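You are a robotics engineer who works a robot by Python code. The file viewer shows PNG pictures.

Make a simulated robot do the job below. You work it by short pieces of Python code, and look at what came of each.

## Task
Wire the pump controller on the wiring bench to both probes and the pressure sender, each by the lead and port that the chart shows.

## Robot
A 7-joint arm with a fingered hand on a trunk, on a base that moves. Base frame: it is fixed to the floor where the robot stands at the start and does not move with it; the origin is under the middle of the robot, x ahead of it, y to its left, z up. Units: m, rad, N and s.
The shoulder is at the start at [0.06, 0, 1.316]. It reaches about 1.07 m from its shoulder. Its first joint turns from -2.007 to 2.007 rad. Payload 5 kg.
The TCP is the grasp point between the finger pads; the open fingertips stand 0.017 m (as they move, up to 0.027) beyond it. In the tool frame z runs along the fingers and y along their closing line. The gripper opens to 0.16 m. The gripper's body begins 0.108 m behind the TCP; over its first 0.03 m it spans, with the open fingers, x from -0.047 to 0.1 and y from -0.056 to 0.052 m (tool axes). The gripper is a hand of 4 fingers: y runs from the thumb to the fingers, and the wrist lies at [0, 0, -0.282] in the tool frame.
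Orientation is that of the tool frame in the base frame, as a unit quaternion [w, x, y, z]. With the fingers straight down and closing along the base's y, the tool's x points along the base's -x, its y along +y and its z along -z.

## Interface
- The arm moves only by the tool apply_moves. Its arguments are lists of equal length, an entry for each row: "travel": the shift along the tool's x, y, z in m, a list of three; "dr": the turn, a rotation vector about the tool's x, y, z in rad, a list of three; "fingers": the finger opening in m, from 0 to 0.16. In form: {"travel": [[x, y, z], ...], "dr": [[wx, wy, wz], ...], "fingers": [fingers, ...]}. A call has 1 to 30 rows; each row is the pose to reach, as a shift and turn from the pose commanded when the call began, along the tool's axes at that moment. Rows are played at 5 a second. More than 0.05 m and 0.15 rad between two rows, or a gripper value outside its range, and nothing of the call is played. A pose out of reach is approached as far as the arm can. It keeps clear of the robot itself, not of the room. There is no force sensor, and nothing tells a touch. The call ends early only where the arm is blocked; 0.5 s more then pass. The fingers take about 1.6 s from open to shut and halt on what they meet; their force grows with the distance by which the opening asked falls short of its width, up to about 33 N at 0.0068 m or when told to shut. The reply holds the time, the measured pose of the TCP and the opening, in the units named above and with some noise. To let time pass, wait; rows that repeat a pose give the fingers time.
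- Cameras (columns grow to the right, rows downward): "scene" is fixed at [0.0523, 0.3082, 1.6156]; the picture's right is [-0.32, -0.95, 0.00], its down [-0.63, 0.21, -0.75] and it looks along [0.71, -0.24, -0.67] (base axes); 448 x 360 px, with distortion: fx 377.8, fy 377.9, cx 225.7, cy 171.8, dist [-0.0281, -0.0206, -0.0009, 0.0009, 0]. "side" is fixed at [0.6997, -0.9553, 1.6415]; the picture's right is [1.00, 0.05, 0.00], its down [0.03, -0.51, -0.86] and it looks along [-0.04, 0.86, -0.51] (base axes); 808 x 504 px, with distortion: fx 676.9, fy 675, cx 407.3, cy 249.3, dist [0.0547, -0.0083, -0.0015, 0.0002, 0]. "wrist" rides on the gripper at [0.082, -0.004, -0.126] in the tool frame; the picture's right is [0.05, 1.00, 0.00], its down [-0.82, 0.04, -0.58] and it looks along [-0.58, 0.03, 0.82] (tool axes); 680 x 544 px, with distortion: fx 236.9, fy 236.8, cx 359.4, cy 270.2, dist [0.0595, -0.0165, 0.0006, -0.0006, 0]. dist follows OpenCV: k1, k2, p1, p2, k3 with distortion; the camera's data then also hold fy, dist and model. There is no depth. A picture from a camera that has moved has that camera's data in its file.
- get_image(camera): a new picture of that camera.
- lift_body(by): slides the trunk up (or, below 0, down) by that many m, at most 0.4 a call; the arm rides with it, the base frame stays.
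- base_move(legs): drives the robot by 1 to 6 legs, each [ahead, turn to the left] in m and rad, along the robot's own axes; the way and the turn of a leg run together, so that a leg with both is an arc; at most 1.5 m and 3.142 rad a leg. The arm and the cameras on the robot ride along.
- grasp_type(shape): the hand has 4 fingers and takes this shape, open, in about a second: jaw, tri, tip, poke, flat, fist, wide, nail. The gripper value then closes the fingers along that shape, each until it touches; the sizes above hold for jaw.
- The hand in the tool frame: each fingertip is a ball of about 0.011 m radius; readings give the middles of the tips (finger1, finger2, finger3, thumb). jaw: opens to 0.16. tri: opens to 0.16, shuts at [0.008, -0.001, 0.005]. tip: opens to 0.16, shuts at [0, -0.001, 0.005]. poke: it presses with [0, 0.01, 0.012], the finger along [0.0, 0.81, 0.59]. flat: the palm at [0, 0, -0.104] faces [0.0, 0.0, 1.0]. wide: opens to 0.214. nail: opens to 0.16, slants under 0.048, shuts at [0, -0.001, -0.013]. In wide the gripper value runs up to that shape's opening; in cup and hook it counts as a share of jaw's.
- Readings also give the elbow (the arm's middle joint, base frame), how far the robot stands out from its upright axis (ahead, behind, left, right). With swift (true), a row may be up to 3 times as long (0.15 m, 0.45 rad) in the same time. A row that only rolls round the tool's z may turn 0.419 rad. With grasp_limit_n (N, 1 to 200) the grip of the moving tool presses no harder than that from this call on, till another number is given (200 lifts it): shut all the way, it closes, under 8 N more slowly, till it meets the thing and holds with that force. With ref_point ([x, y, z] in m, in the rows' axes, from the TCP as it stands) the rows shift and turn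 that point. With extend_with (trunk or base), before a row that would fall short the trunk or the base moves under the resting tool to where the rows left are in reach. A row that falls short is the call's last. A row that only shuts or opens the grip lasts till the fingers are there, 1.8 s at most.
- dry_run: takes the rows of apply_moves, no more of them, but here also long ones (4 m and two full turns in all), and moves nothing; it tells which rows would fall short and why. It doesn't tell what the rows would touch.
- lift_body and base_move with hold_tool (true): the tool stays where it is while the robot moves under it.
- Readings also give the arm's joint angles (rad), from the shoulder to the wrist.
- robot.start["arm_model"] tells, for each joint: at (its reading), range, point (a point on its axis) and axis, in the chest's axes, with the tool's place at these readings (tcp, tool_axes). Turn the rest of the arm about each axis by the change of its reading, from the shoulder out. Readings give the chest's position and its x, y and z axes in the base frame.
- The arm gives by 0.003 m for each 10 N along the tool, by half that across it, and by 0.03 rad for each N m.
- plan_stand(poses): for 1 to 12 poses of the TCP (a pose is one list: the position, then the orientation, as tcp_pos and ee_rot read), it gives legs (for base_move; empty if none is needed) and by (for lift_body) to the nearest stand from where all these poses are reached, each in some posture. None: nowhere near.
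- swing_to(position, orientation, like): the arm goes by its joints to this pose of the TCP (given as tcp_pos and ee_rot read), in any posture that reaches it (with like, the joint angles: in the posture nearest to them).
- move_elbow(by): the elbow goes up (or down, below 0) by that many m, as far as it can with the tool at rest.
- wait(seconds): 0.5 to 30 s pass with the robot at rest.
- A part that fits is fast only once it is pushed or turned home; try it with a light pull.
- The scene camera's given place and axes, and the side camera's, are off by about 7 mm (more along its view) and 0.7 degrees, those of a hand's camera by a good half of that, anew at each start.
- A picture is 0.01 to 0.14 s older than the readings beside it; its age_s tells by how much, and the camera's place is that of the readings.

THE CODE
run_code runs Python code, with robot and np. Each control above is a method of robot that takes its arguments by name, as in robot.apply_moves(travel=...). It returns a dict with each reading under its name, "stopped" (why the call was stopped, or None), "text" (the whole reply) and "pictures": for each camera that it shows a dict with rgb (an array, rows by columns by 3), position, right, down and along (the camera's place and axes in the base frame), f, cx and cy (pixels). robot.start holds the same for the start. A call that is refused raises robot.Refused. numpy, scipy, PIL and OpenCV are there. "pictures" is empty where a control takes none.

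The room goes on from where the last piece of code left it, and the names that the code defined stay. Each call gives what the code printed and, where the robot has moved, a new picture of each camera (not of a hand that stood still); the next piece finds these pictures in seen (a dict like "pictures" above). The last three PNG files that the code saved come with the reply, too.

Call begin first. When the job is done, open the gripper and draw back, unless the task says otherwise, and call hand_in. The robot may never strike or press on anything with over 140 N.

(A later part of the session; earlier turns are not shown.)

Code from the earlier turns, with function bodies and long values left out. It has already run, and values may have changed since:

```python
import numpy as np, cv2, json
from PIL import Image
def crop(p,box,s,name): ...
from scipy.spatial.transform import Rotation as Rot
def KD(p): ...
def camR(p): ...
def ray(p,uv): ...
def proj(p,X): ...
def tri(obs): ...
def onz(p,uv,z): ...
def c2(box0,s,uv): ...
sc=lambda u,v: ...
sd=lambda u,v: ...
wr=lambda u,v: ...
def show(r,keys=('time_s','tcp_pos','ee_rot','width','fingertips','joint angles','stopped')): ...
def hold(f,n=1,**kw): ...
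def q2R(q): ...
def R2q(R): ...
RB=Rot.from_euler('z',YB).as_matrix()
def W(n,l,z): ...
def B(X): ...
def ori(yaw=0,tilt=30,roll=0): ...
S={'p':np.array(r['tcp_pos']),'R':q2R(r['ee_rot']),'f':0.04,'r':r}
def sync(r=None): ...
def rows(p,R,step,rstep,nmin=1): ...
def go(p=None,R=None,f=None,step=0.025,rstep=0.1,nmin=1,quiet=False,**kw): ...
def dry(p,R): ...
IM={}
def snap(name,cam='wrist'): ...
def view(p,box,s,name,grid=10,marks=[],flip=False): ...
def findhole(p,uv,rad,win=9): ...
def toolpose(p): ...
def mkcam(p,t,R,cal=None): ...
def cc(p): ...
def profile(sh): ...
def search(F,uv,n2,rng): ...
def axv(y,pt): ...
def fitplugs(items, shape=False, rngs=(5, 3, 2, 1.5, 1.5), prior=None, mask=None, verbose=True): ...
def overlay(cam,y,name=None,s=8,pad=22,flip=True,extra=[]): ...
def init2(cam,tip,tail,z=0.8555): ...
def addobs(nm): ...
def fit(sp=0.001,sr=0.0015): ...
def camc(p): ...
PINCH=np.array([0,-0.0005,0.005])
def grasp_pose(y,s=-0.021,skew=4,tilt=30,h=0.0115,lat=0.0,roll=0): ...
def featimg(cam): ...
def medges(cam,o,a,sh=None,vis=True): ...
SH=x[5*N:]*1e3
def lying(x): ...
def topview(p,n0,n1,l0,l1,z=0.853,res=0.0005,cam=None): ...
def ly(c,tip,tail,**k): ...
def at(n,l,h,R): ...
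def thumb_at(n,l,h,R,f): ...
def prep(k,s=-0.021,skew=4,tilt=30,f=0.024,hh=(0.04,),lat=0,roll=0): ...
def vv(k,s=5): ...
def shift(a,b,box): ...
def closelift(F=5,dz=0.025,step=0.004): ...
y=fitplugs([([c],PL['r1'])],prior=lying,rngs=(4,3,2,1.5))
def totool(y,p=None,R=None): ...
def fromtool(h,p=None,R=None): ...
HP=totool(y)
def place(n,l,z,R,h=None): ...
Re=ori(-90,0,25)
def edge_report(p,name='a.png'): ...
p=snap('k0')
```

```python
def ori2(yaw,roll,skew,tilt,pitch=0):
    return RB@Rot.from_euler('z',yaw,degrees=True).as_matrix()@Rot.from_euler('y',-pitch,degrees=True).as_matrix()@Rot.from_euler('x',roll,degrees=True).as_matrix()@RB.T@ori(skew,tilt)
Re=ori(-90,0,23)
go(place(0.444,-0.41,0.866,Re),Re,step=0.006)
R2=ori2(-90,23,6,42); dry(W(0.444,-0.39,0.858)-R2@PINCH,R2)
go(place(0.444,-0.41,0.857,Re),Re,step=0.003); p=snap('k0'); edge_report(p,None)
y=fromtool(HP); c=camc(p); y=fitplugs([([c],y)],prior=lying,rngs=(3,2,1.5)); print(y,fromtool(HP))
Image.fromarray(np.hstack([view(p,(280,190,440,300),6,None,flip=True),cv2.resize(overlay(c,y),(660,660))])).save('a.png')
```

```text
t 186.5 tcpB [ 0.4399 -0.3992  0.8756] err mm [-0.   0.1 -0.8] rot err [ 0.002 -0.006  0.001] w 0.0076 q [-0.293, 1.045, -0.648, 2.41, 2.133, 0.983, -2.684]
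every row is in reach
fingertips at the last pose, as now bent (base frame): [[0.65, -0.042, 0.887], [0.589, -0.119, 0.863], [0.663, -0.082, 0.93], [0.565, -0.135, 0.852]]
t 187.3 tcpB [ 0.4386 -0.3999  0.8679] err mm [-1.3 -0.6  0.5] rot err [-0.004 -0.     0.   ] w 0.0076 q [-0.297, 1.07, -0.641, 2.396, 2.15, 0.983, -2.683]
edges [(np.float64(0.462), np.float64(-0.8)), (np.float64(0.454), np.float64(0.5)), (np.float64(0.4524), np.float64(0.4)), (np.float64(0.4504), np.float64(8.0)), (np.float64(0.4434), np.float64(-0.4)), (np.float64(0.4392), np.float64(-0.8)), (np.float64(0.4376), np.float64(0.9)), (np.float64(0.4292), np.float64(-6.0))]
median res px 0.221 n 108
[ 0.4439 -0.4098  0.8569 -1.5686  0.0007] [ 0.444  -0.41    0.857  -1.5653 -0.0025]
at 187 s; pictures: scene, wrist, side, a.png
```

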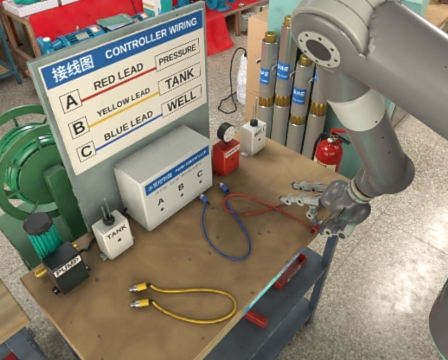

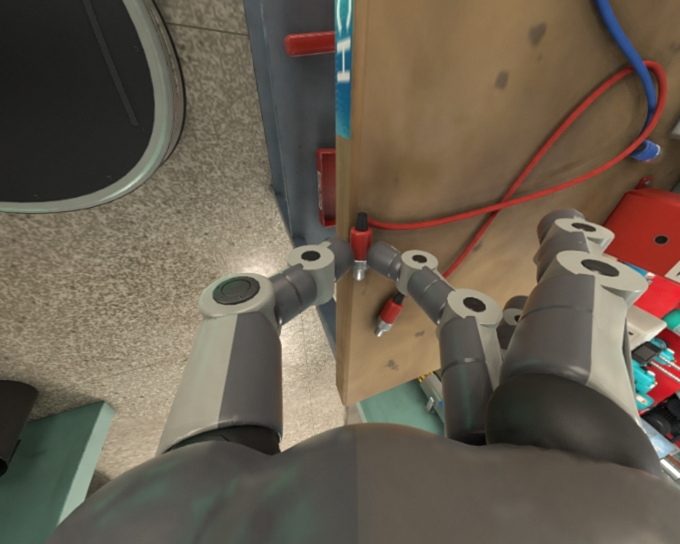

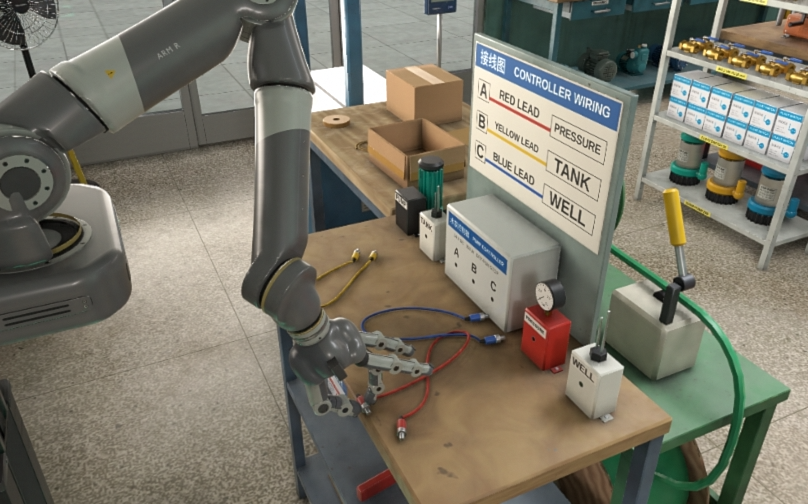

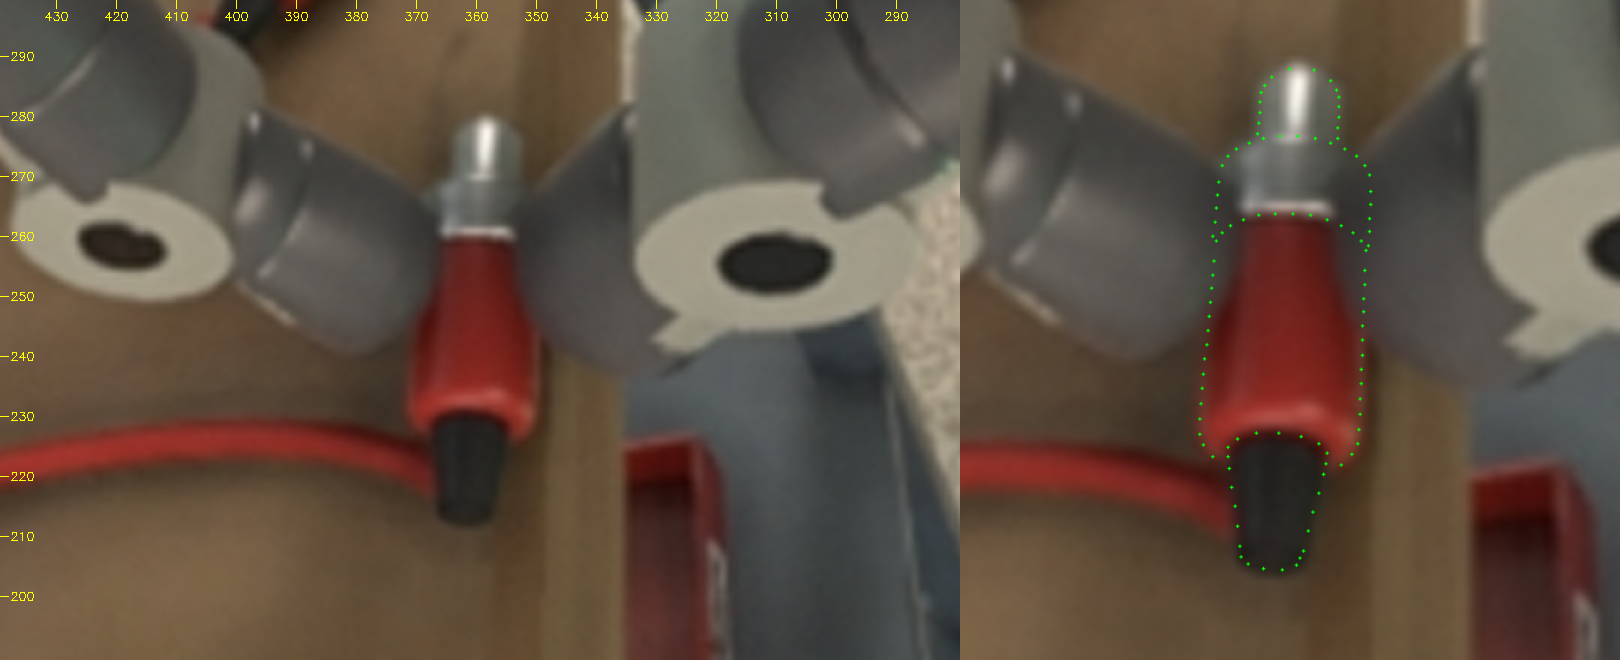

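```python
go(place(0.444,-0.41,0.8562,Re),Re)
r=go(f=0.0155,nmin=4); print(r['fingertips']); p=snap('k1')
y1=fitplugs([([camc(p)],y)],prior=lying,rngs=(4,3,2,1.5)); print(y1)
Xp=W(*y1[:3])-0.011*axv(*y1[3:]); Xp=W(0.444,B(Xp)[1],0.857)
upR=-Re[:,2]
r=go(Xp+0.0015*upR-Re@PINCH,Re,step=0.002); print(r['fingertips']); p=snap('k2')
y2=fitplugs([([camc(p)],y1)],prior=lying,rngs=(4,3,2,1.5)); print(y2)
Image.fromarray(np.hstack([vv(k) for k in('k0','k1','k2')])).save('a.png')
```

```text
t 187.6 tcpB [ 0.4385 -0.3998  0.8678] err mm [-1.4 -0.5  1.2] rot err [-0.004 -0.     0.   ] w 0.0077 q [-0.297, 1.072, -0.641, 2.396, 2.15, 0.983, -2.683]
t 189.4 tcpB [ 0.4385 -0.4003  0.8666] err mm [-1.4 -1.   0. ] rot err [-0.004 -0.     0.   ] w 0.0149 q [-0.297, 1.073, -0.639, 2.395, 2.15, 0.983, -2.683]
[[0.0299, 0.1243, -0.0147], [0.0, 0.0173, 0.0064], [-0.0301, 0.1237, -0.0144], [-0.0005, -0.0204, 0.004]]
median res px 0.192 n 113
[ 0.4446 -0.41    0.8569 -1.5702  0.0014]
t 190.3 tcpB [ 0.4416 -0.3999  0.8624] err mm [-0.3 -0.9 -0.8] rot err [-0.007  0.    -0.   ] w 0.0149 q [-0.284, 1.075, -0.623, 2.386, 2.164, 0.97, -2.69]
[[0.0299, 0.1243, -0.0145], [0.0, 0.0173, 0.0064], [-0.0295, 0.1249, -0.0154], [-0.0005, -0.0204, 0.004]]
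median res px 0.238 n 113
[ 0.4447 -0.4104  0.8571 -1.5717  0.0034]
at 190 s; pictures: scene, wrist, side, a.png
```

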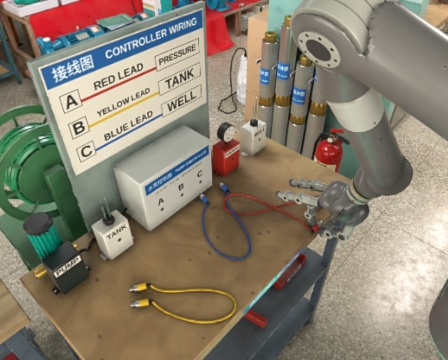

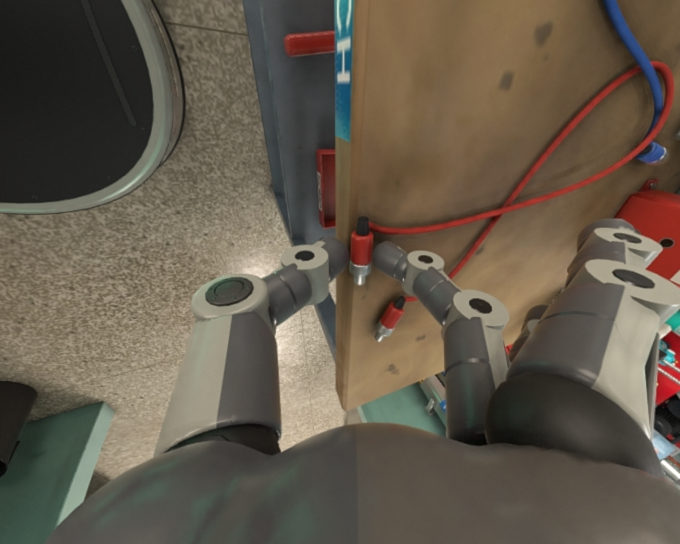

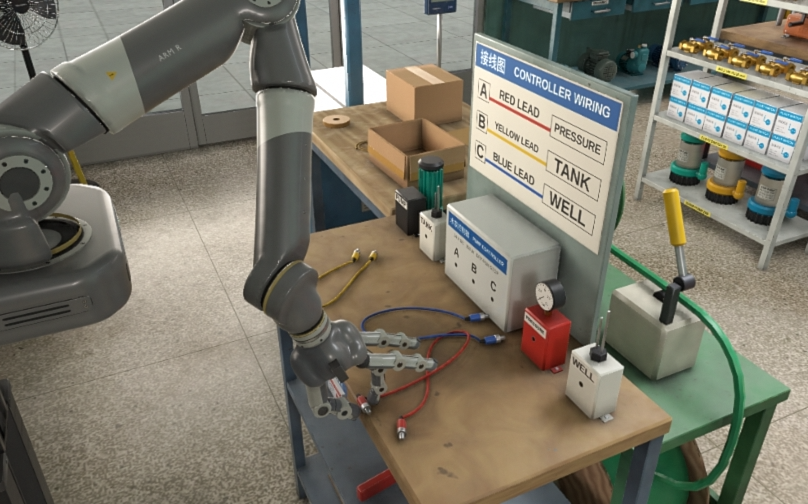

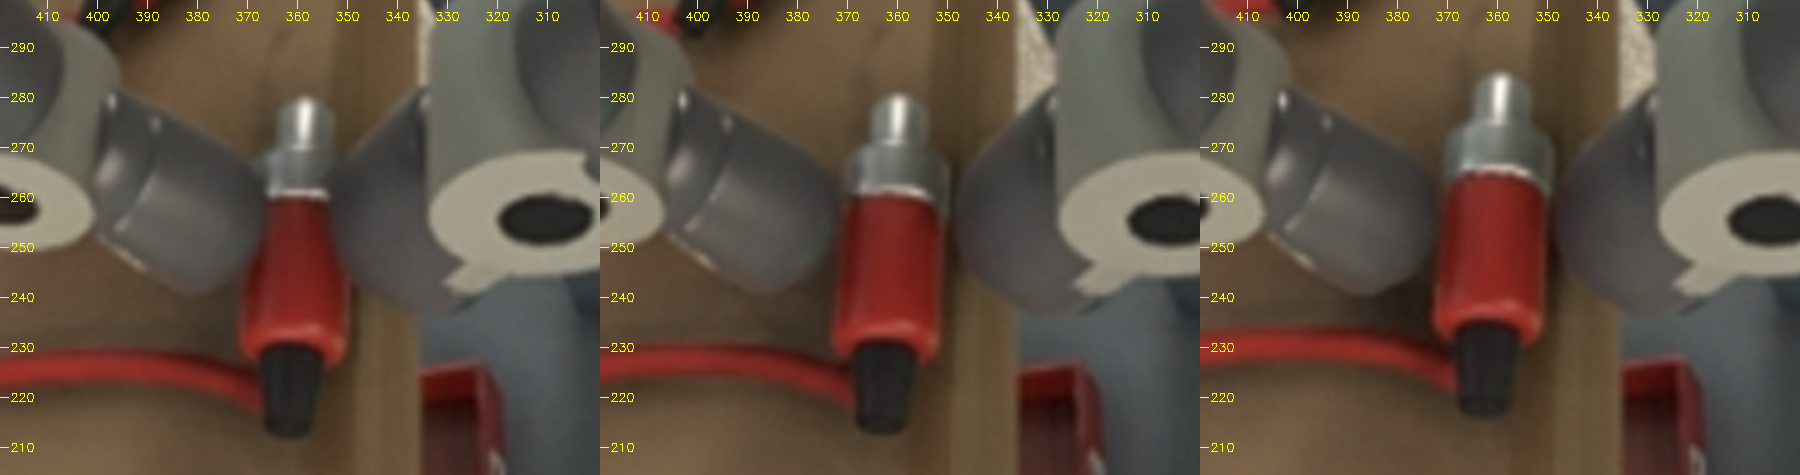

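```python
def regrip_pose(y,s=-0.021,up=0.001,roll=23,skew=6,tilt=42):
    R=ori2(np.degrees(y[3]),roll,skew,tilt); u=-ori2(np.degrees(y[3]),roll,0,0)[:,2]
    return W(*y[:3])+s*axv(y[3],0)+up*u-R@PINCH,R
r=go(f=0.021,nmin=2)
pg,Rg=regrip_pose(y2,s=-0.015,up=0.002,tilt=21,skew=3); r=go(pg,Rg,rstep=0.04); p=snap('k0')
y3=fitplugs([([camc(p)],y2)],prior=lying,rngs=(4,3,2,1.5)); print(y3)
pg,Rg=regrip_pose(y3); r=go(pg,Rg,rstep=0.04); p=snap('k1')
y4=fitplugs([([camc(p)],y3)],prior=lying,rngs=(4,3,2,1.5)); print(y4)
Image.fromarray(np.hstack([vv(k) for k in('k0','k1')]+[cv2.resize(overlay(camc(p),y4),(475,475))])).save('a.png')
```

```text
t 191.0 tcpB [ 0.4417 -0.4     0.8625] err mm [-0.3 -1.  -0.7] rot err [-0.004 -0.001 -0.001] w 0.0202 q [-0.284, 1.075, -0.623, 2.386, 2.164, 0.97, -2.69]
t 193.4 tcpB [ 0.4418 -0.3955  0.8633] err mm [-0.7 -1.9 -0.1] rot err [-0.001 -0.002  0.   ] w 0.02 q [-0.869, 1.323, -0.78, 2.412, 2.594, 0.74, -2.349]
median res px 0.356 n 98
[ 0.4444 -0.4097  0.8568 -1.5789  0.0046]
t 195.9 tcpB [ 0.4429 -0.386   0.8608] err mm [-0.  -0.7 -0.4] rot err [ 0.001  0.004 -0.005] w 0.02 q [-1.246, 1.55, -0.785, 2.265, 2.602, 0.175, -1.658]
median res px 0.228 n 94
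[ 0.4451 -0.4131  0.8568 -1.5723  0.0149]
at 196 s; pictures: scene, wrist, side, a.png
```

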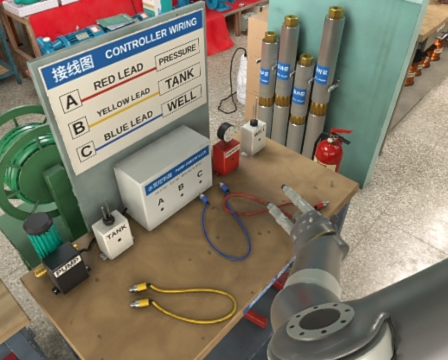

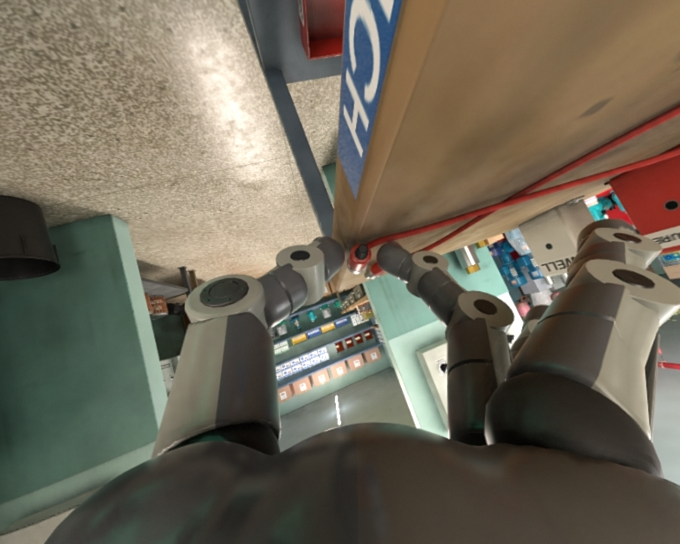

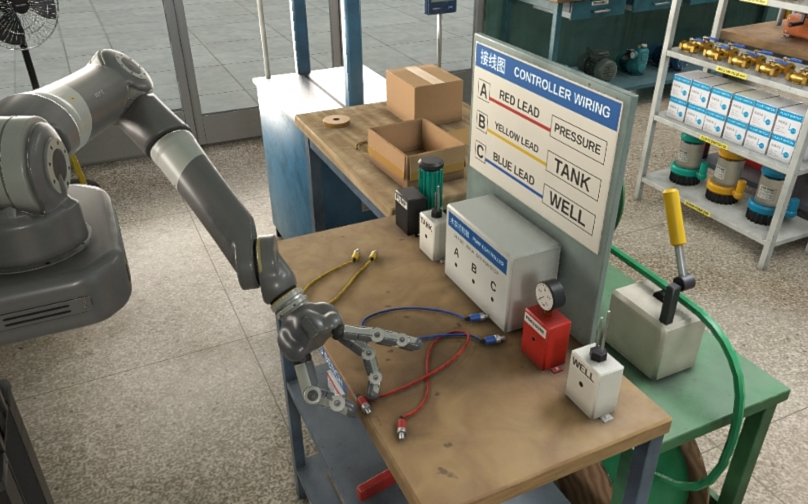

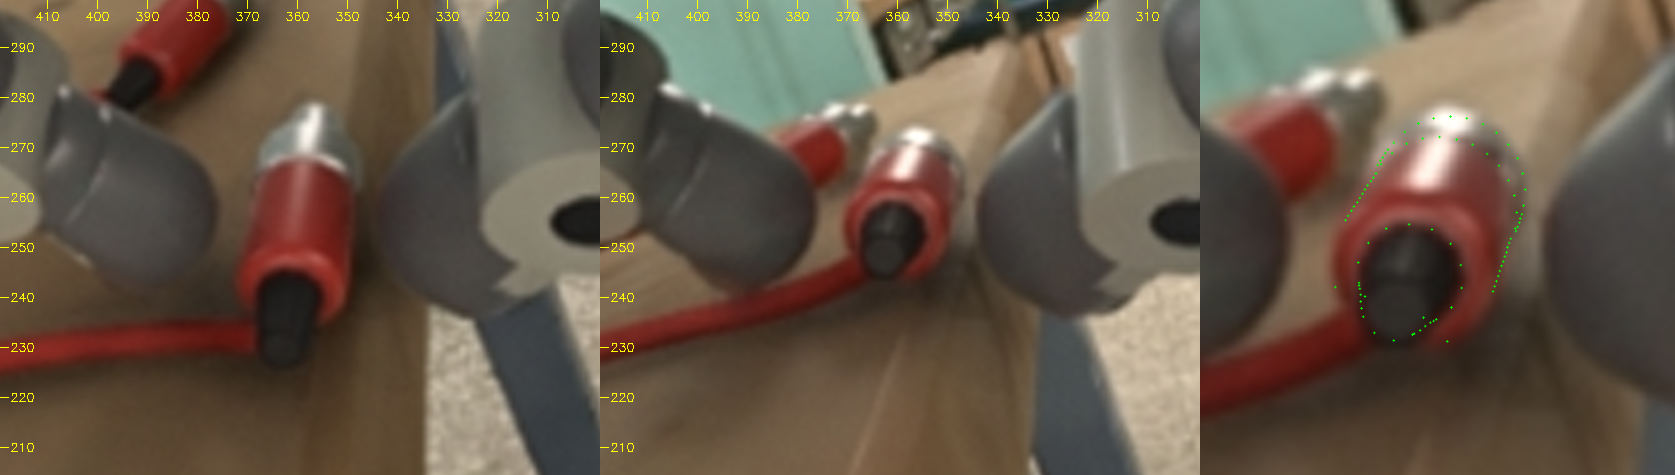

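```python
yy=y4.copy();yy[1]=-0.4101;yy[4]=0
s_=snap('sd','side');view(s_,(310,365,420,445),9,'b.png',grid=0)
r=go(f=0.009,grasp_limit_n=15); r=go(nmin=4); print(r['fingertips']); p=snap('k2')
r=go(S['p']+[0,0,0.02]+W(0.002,0,0),step=0.004); print(r['fingertips']); p=snap('k3')
Image.fromarray(np.hstack([vv(k) for k in('k1','k2','k3')])).save('a.png')
```

```text
t 197.2 tcpB [ 0.4428 -0.3859  0.8612] err mm [-0.1 -0.5 -0. ] rot err [-0.001  0.004 -0.003] w 0.0107 q [-1.248, 1.55, -0.785, 2.267, 2.604, 0.175, -1.66]
t 198.6 tcpB [ 0.4427 -0.3858  0.8612] err mm [-0.2 -0.4 -0. ] rot err [-0.001  0.004 -0.003] w 0.0101 q [-1.248, 1.55, -0.785, 2.267, 2.604, 0.175, -1.66]
[[0.0303, 0.0985, 0.0035], [0.0, 0.0163, 0.0061], [-0.0291, 0.0986, 0.0028], [0.0007, -0.0175, 0.0045]]
t 200.3 tcpB [ 0.4441 -0.3855  0.88  ] err mm [-0.8 -0.2 -1.2] rot err [ 0.004  0.003 -0.001] w 0.0102 q [-1.26, 1.492, -0.836, 2.316, 2.457, 0.185, -1.576]
[[0.0301, 0.1, 0.0018], [0.0, 0.0163, 0.0061], [-0.0298, 0.1004, 0.0013], [0.0007, -0.0175, 0.0045]]
at 200 s; pictures: scene, wrist, side, b.png, a.png
```

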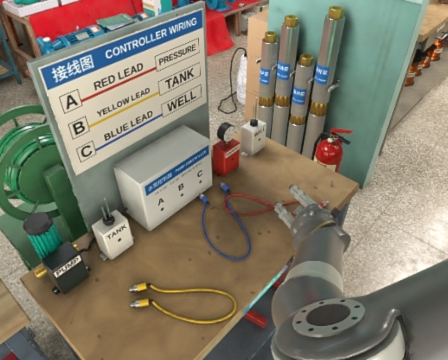

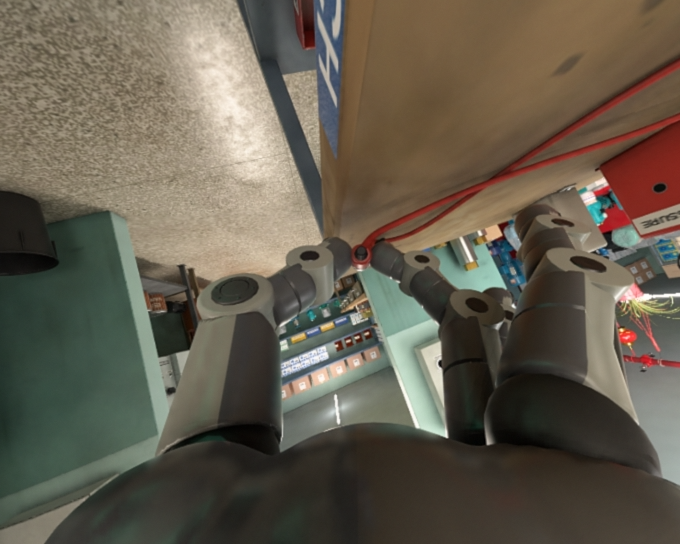

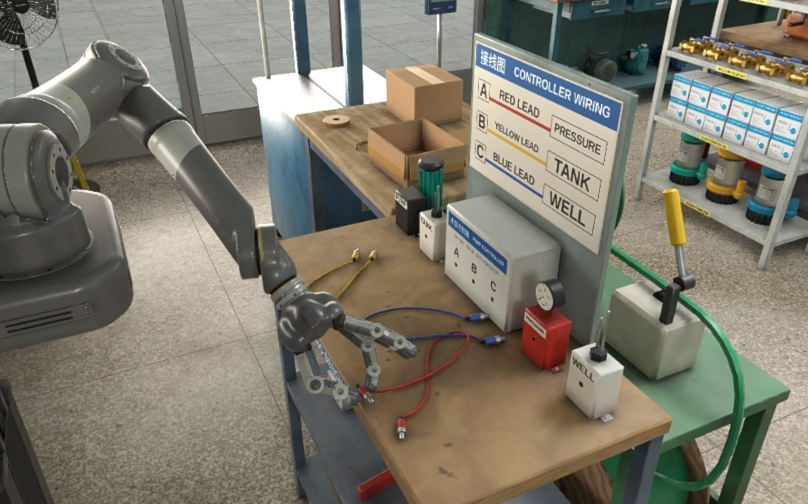

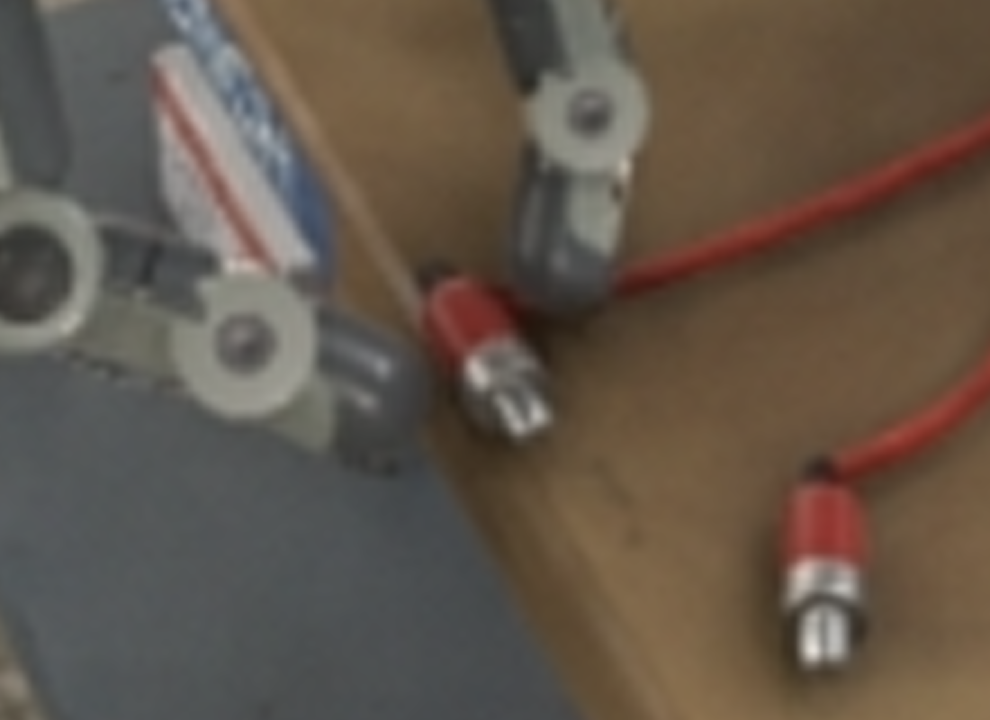

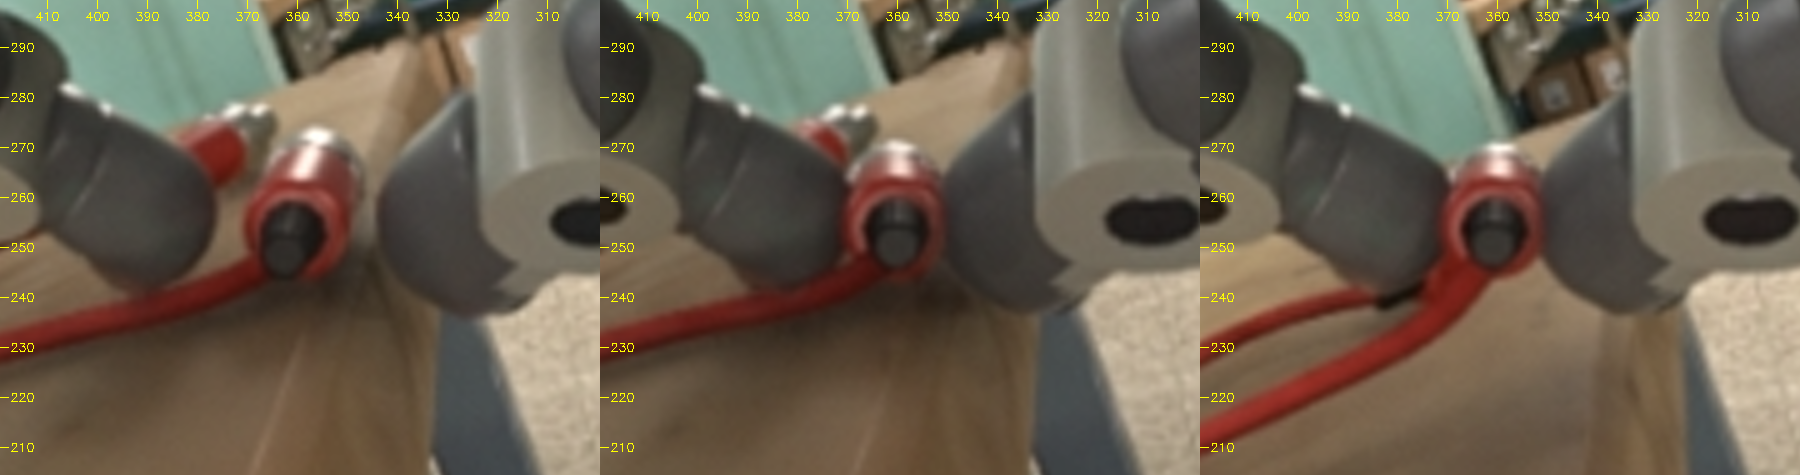

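```python
def profile(sh):
    Lp,Rp,fp,Lc,Rc,Lb,Rb,fb,Lr,R0,R1=sh*1e-3
    P_=[]
    for a in np.radians([80,65,50,35,20,8]): P_.append((Lp-fp+fp*np.sin(a),Rp-fp+fp*np.cos(a),np.sin(a),np.cos(a),0))
    for t in np.linspace(0.1,0.95,7): P_.append(((Lp-fp)*t,Rp,0,1,0))
    for t in np.linspace(0.15,0.85,5): P_.append((-Lc*t,Rc,0,1,1))
    for t in np.linspace(0.08,0.98,12): P_.append((-Lc-(Lb-fb-Lc)*t,Rb,0,1,2))
    for a in np.radians([1.5,3,4.5,6,7.5,9,11,13,16,20,25,32,45,60,75]): P_.append((-Lb+fb-fb*np.sin(a),Rb-fb+fb*np.cos(a),-np.sin(a),np.cos(a),2))
    k=np.array([-(R0-R1),Lr-Lb]);k/=np.linalg.norm(k)
    for t in np.linspace(0.15,0.9,5): P_.append((-Lb-(Lr-Lb)*t,R0+(R1-R0)*t,k[0],k[1],3))
    C_=[(Lp-fp*0.4,Rp-fp*0.2,0),(-0.0002,Rc-0.0001,1),(-Lc,Rb+0.0001,4),(-Lb-0.00005,R0+0.00005,3),(-Lb+fb*0.3,Rb-fb*0.28,2),(-Lr,R1,3)]
    ss=[-Lr-1e-6,-Lr,-Lb-1e-6,-Lb,-Lb+fb*.3,-Lb+fb,-Lc-1e-6,-Lc,-1e-6,0,Lp-fp,Lp-fp*.3,Lp,Lp+1e-6]
    rr=[0,R1,R0,Rb-fb,Rb-fb*.29,Rb,Rb,Rc,Rc,Rp,Rp,Rp-fp*.29,Rp-fp,0]
    return np.array(P_),C_,np.array(ss),np.array(rr)
NP_=2*len(profile(SH)[0])
def fithand(p,h0,s0=-0.021,sig=0.001,rngs=(4,3,2,1.5)):
    c=camc(p); y0=fromtool(h0,p['cp'],p['cR']); Xp=p['cp']+p['cR']@PINCH
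    pr=lambda x:np.repeat(((Xp-W(*x[:3]))@axv(*x[3:])-s0)/sig,3)
    y=fitplugs([([c],y0)],prior=pr,rngs=rngs); h=totool(y,p['cp'],p['cR'])
    d=PINCH-h[0]; s=d@h[1]
    print('hand: tilt',round(np.degrees(np.arctan2(h[1][2],-h[1][0])),1),'skew',round(np.degrees(-np.arcsin(h[1][1])),1),'s',round(s*1e3,1),'off',np.round((d-s*h[1])*1e3,1))
    return h,overlay(c,y)
def hpose(tilt,skew,s,off=(0,0,0)):
    t=np.radians(tilt);k=np.radians(skew);a=np.array([-np.cos(t)*np.cos(k),-np.sin(k),np.sin(t)*np.cos(k)]); return PINCH-s*a-np.array(off),a
HP,im=fithand(IM['k3'],hpose(47,0,-0.021))
h2,im2=fithand(IM['k2'],HP)
h1,im1=fithand(IM['k1'],hpose(42,6,-0.021))
Image.fromarray(np.hstack([im1,im2,im])).save('a.png')
```

```text
median res px 0.249 n 106
hand: tilt 48.3 skew -0.9 s -21.1 off [-1.1 -0.8 -0.9]
median res px 0.183 n 90
hand: tilt 50.5 skew -2.5 s -21.1 off [-1.1 -0.5 -0.9]
median res px 0.226 n 110
hand: tilt 40.6 skew 3.6 s -21.1 off [-0.3 -0.1 -0.3]
at 200 s; pictures: a.png
```

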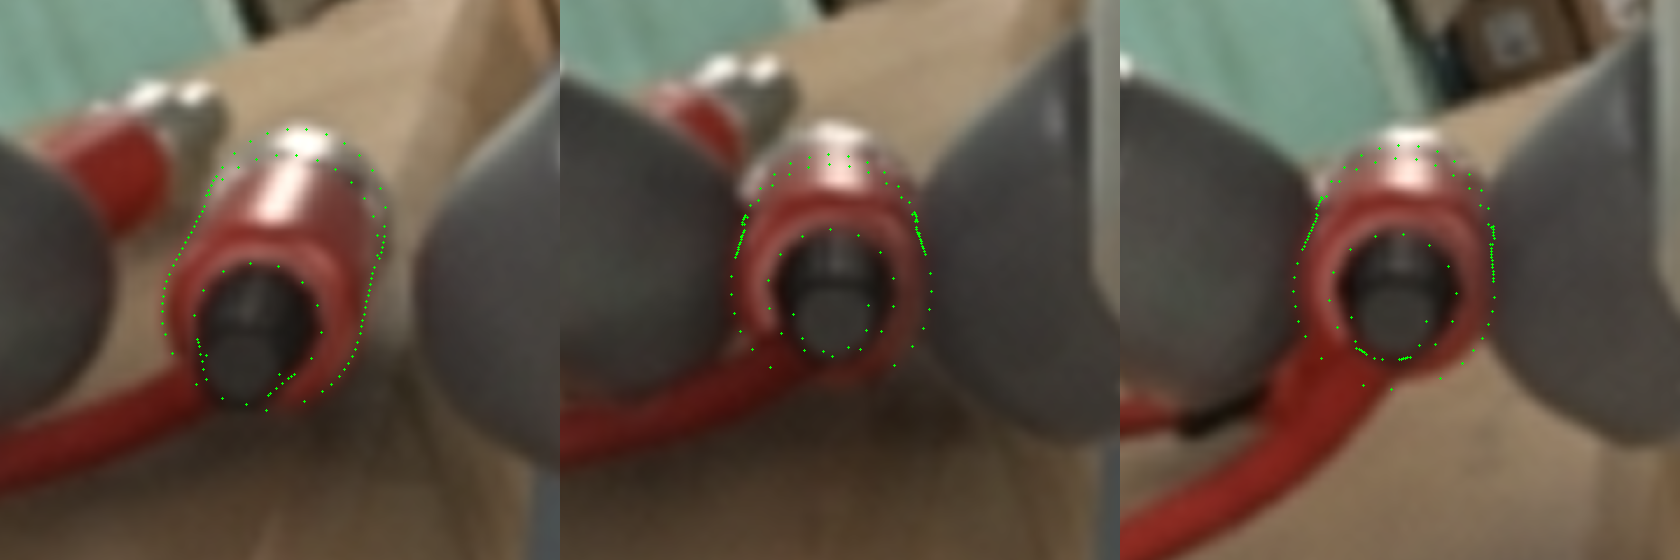

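```python
HP=hpose(47,0,-0.021,off=(-0.0008,-0.0005,-0.0007))
def hand_for(n,l,z,yaw=0,roll=0,pitch=0,h=None):
    h=HP if h is None else h; a=h[1]
    tilt=np.degrees(np.arctan2(a[2],-a[0]))
    R=ori2(yaw,roll,0,tilt,pitch); tgt=axv(np.radians(yaw),np.radians(pitch)); cur=R@a
    v=np.cross(cur,tgt); R=Rot.from_rotvec(v/(np.linalg.norm(v)+1e-12)*np.arcsin(np.linalg.norm(v))).as_matrix()@R
    return W(n,l,z)-R@h[0],R
r=go(*hand_for(0.48,-0.39,0.95,-80,20),step=0.012,rstep=0.06)
r=go(*hand_for(0.57,-0.30,0.98,-40,20),step=0.012,rstep=0.06)
```

```text
t 202.2 tcpB [ 0.4739 -0.3672  0.9556] err mm [-0.3 -1.2  1.4] rot err [-0.001  0.002  0.001] w 0.0102 q [-1.229, 1.236, -0.904, 2.335, 2.304, -0.014, -1.611]
t 204.9 tcpB [ 0.5496 -0.2853  0.9852] err mm [-0.6  0.   1. ] rot err [-0.006  0.001 -0.006] w 0.0102 q [-1.513, 1.705, -1.215, 2.45, 2.347, 0.916, -2.265]
at 205 s; pictures: scene, wrist, side
```

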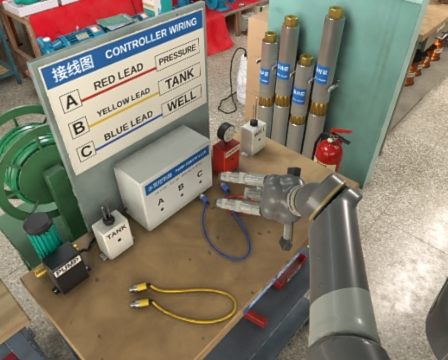

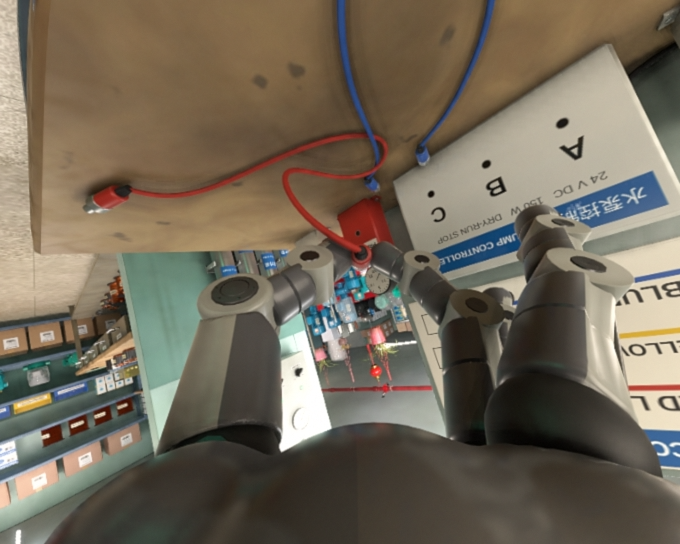

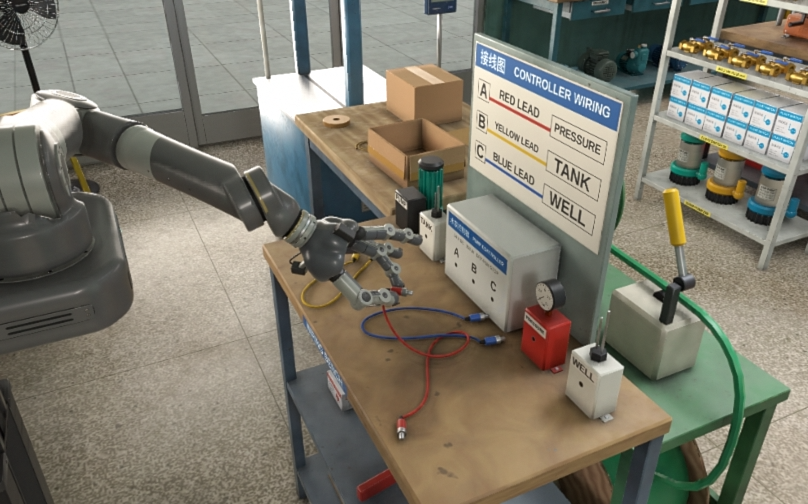

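```python
dry(*hand_for(0.66,-0.14,1.0,0,20))
r=go(*hand_for(0.66,-0.14,1.0,0,20),step=0.012,rstep=0.06); print(r['elbow'])
s_=snap('sd','side');view(s_,(330,240,560,450),5,'b.png',grid=0)
```

```text
every row is in reach
fingertips at the last pose, as now bent (base frame): [[0.559, 0.264, 1.016], [0.62, 0.2, 1.005], [0.602, 0.271, 1.057], [0.634, 0.172, 0.996]]
t 208.5 tcpB [ 0.6333 -0.1418  1.0043] err mm [-2.  -0.3  0.1] rot err [-0.007 -0.001 -0.003] w 0.0102 q [-1.367, 1.789, -1.368, 2.26, 2.257, 1.552, -2.932]
[0.1007, 0.157, 1.2016]
at 209 s; pictures: scene, wrist, side, b.png
```

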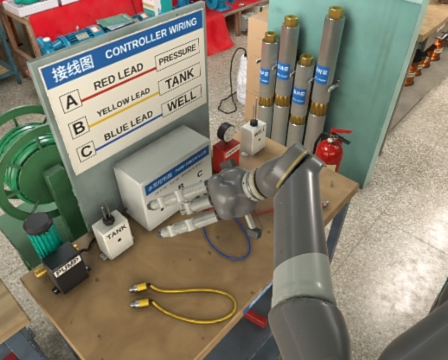

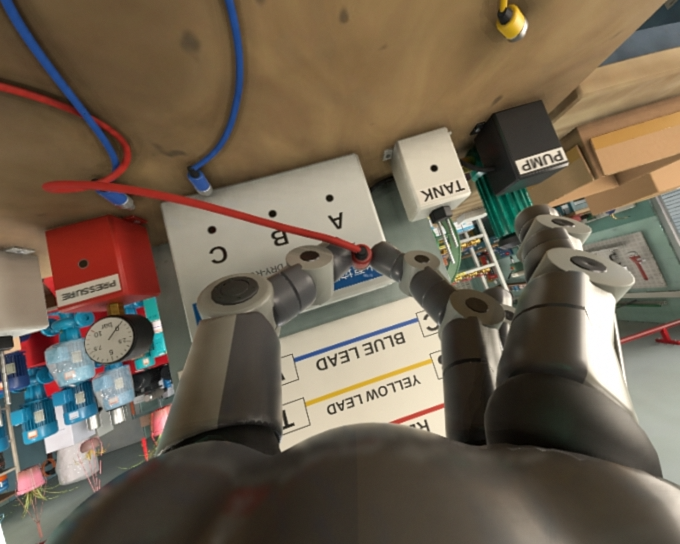

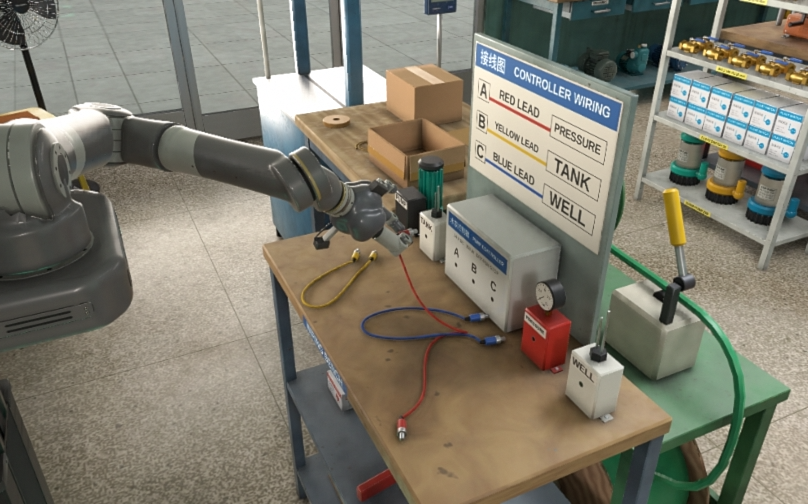

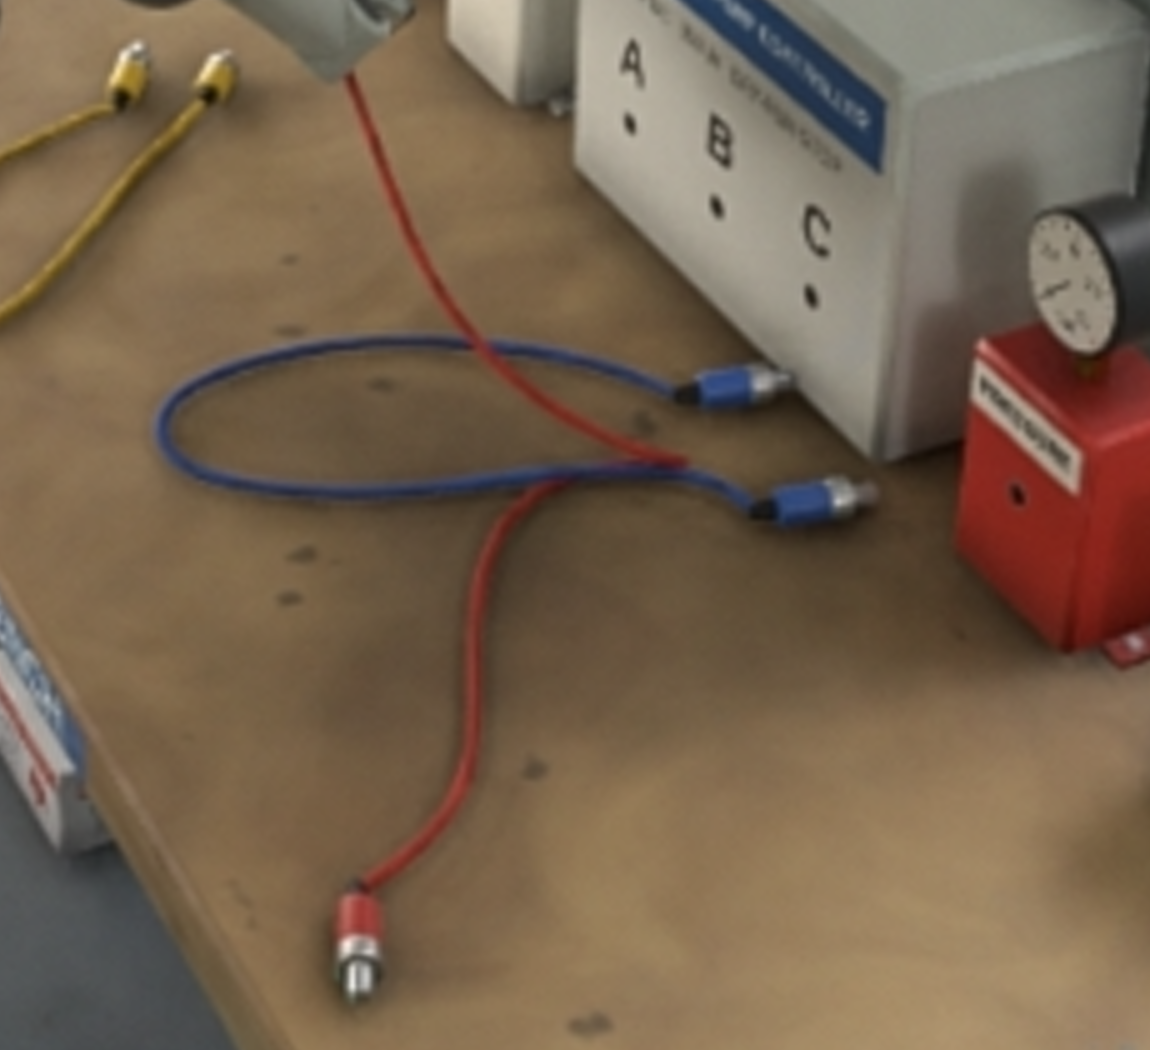

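```python
pp,RR=hand_for(0.60,-0.14,1.03,-25,0,-45)
dry(pp,RR)
r=go(pp,RR,step=0.012,rstep=0.06); print(r['elbow'])
r=robot.move_elbow(by=0.4); S['r']=r; print(r['text'])
```

```text
every row is in reach
fingertips at the last pose, as now bent (base frame): [[0.542, 0.265, 1.047], [0.578, 0.183, 1.044], [0.602, 0.269, 1.049], [0.58, 0.15, 1.046]]
t 212.0 tcpB [ 0.5865 -0.1342  1.0503] err mm [-0.6 -0.2 -0.3] rot err [ 0.003 -0.     0.   ] w 0.0102 q [-1.173, 1.44, -1.555, 1.777, 0.888, 1.806, -2.313]
[0.1766, 0.1708, 1.3431]
time_s: 215.4
tcp_pos: [0.5784, 0.1684, 1.0501]
ee_rot: [0.019, -0.035, 0.999, 0.001]
width: 0.0102
shape: tip
fingertips: [[0.0302, 0.0995, 0.003], [-0.0001, 0.0147, 0.0062], [-0.0298, 0.1004, 0.0013], [0.0007, -0.0175, 0.0045]]
joint angles: [-0.45, 0.614, -0.227, 1.775, -0.065, 0.862, -1.225]
elbow: [0.3285, -0.0185, 1.5874]
out of reach, approached as far as the arm can: row 1
trunk travel left (down, up): [-0.902, 0.088]
robot x, y, heading: [0.1164, -0.2444, 0.489]
stands out: [0.685, 0.302, 0.345, 0.345]
chest position: [0.1185, -0.2456, 1.2933]
chest axes: [[0.8801, 0.4748, 0.0], [-0.4748, 0.8801, -0.0005], [-0.0002, 0.0004, 1.0]]
at 216 s; pictures: scene, wrist, side
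```

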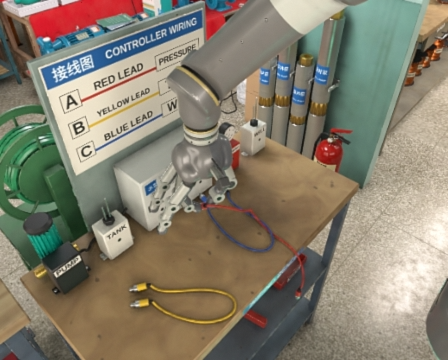

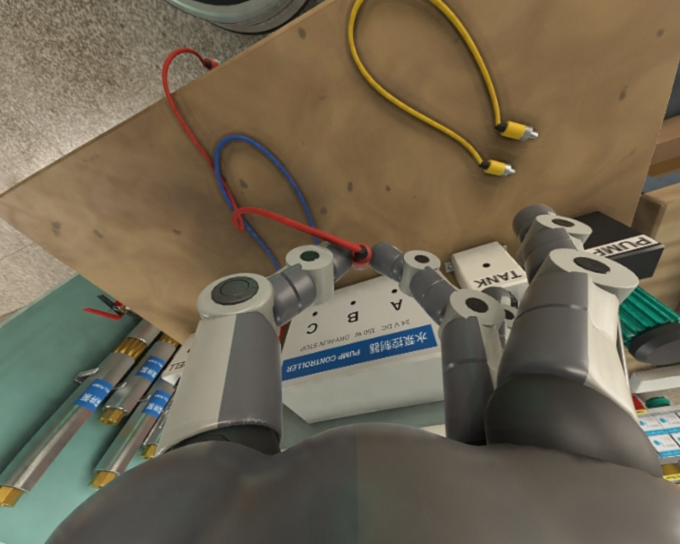

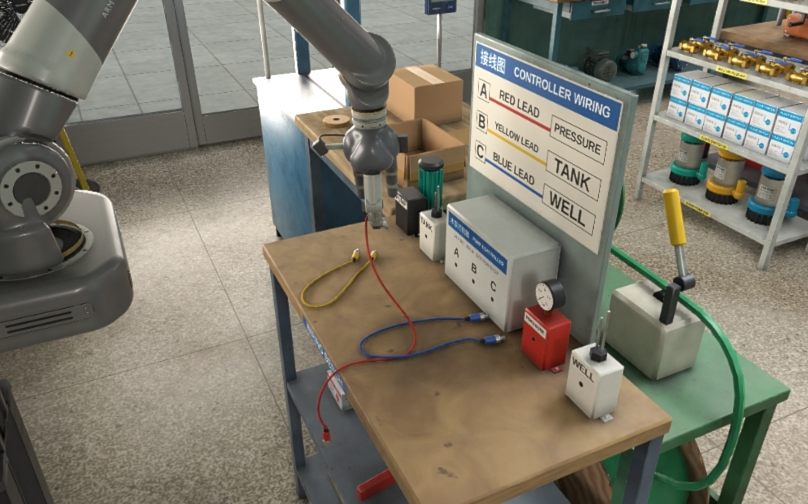

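```python
print(B(S['p']),B(S['r']['tcp_pos']))
p0=S['p'].copy()
r=go(W(0.63,-0.11,1.13),step=0.006); snap('k0')
r=go(W(0.66,-0.08,1.20),step=0.006); snap('k1')
s_=snap('sd','side');view(s_,(290,200,560,460),4,'b.png',grid=0)
```

```text
[ 0.5871 -0.134   1.0506] [ 0.5875 -0.1331  1.0501]
t 221.8 tcpB [ 0.6296 -0.1102  1.13  ] err mm [-0.4 -0.2  0. ] rot err [ 0.002 -0.002  0.002] w 0.0102 q [-0.463, 0.602, -0.236, 1.555, -0.175, 1.14, -1.264]
t 225.1 tcpB [ 0.661  -0.0786  1.1998] err mm [ 1.   1.4 -0.2] rot err [ 0.002 -0.002  0.002] w 0.0102 q [-0.476, 0.63, -0.232, 1.318, -0.274, 1.396, -1.302]
at 226 s; pictures: scene, wrist, side, b.png
```

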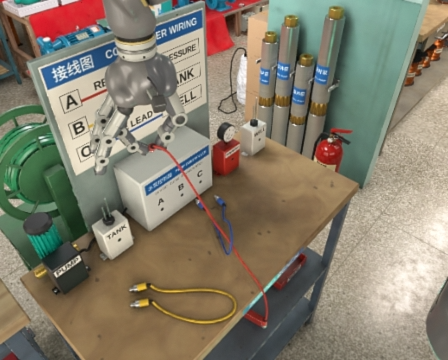

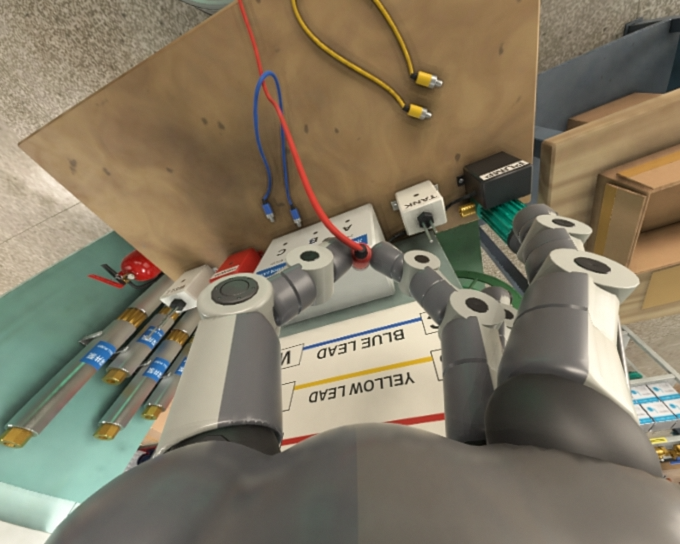

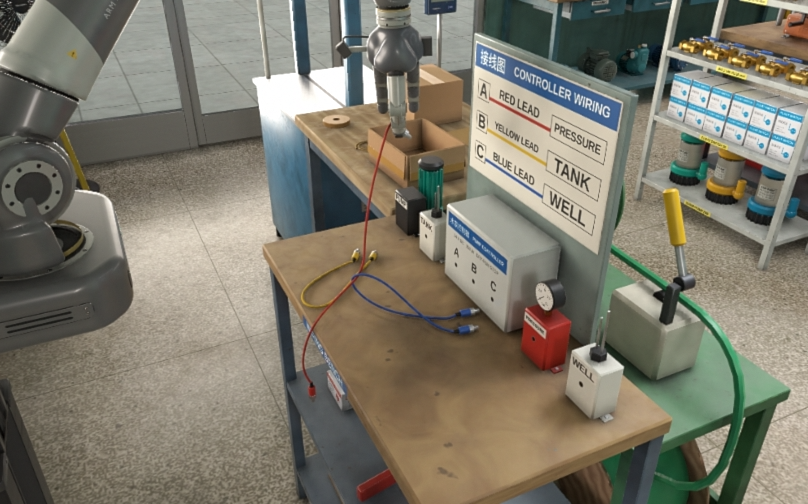

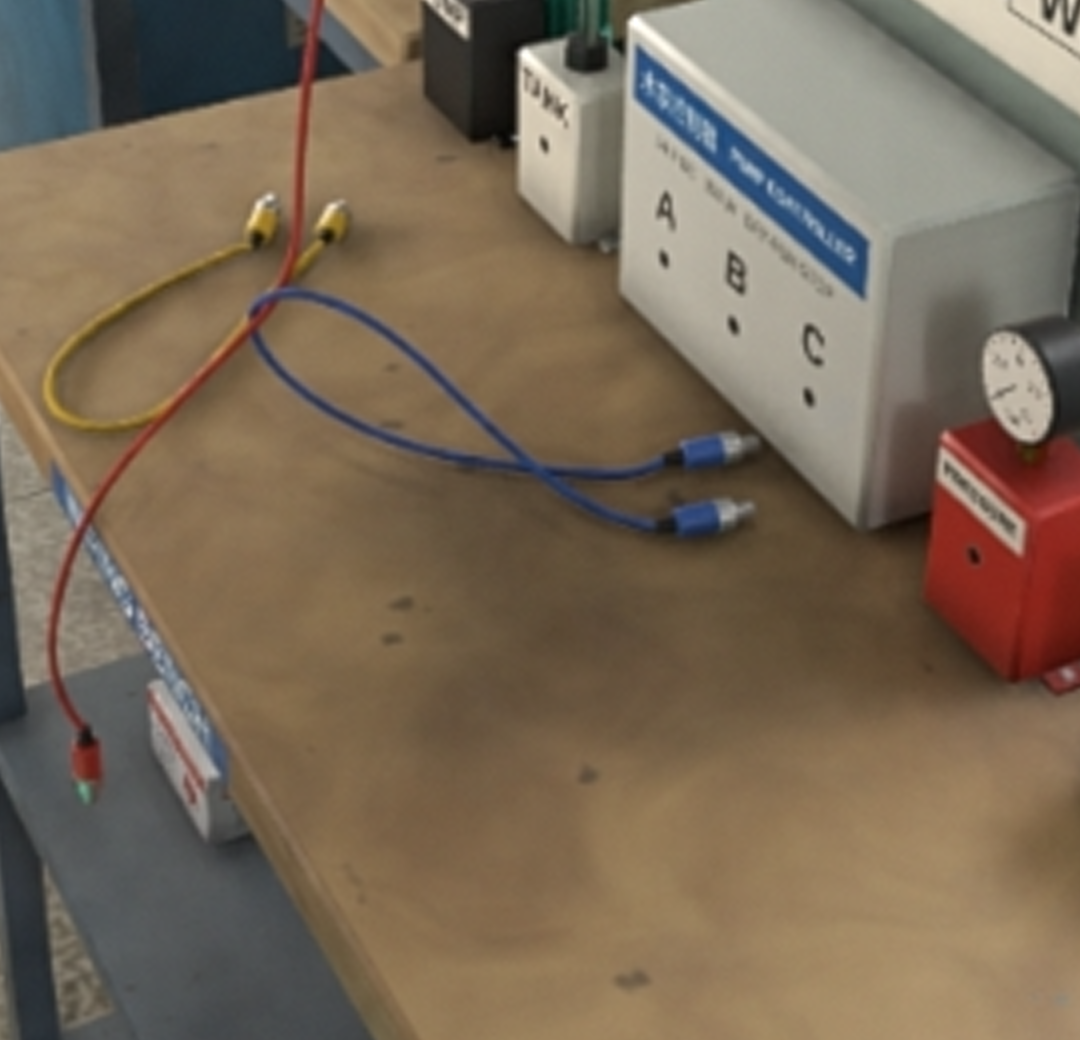

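```python
dry(W(0.60,-0.16,1.33),S['R'])
r=go(W(0.60,-0.16,1.33),step=0.006); snap('k0'); robot.wait(seconds=1)
s_=snap('sd','side');view(s_,(290,170,560,430),4,'b.png',grid=0)
```

```text
every row is in reach
fingertips at the last pose, as now bent (base frame): [[0.566, 0.248, 1.327], [0.601, 0.166, 1.324], [0.625, 0.252, 1.328], [0.604, 0.134, 1.326]]
t 233.0 tcpB [ 0.6009 -0.1586  1.3307] err mm [0.9 1.4 0.7] rot err [-0.003  0.     0.002] w 0.0102 q [-0.421, 0.349, -0.262, 1.414, -0.421, 1.63, -1.473]
at 235 s; pictures: scene, wrist, side, b.png
```

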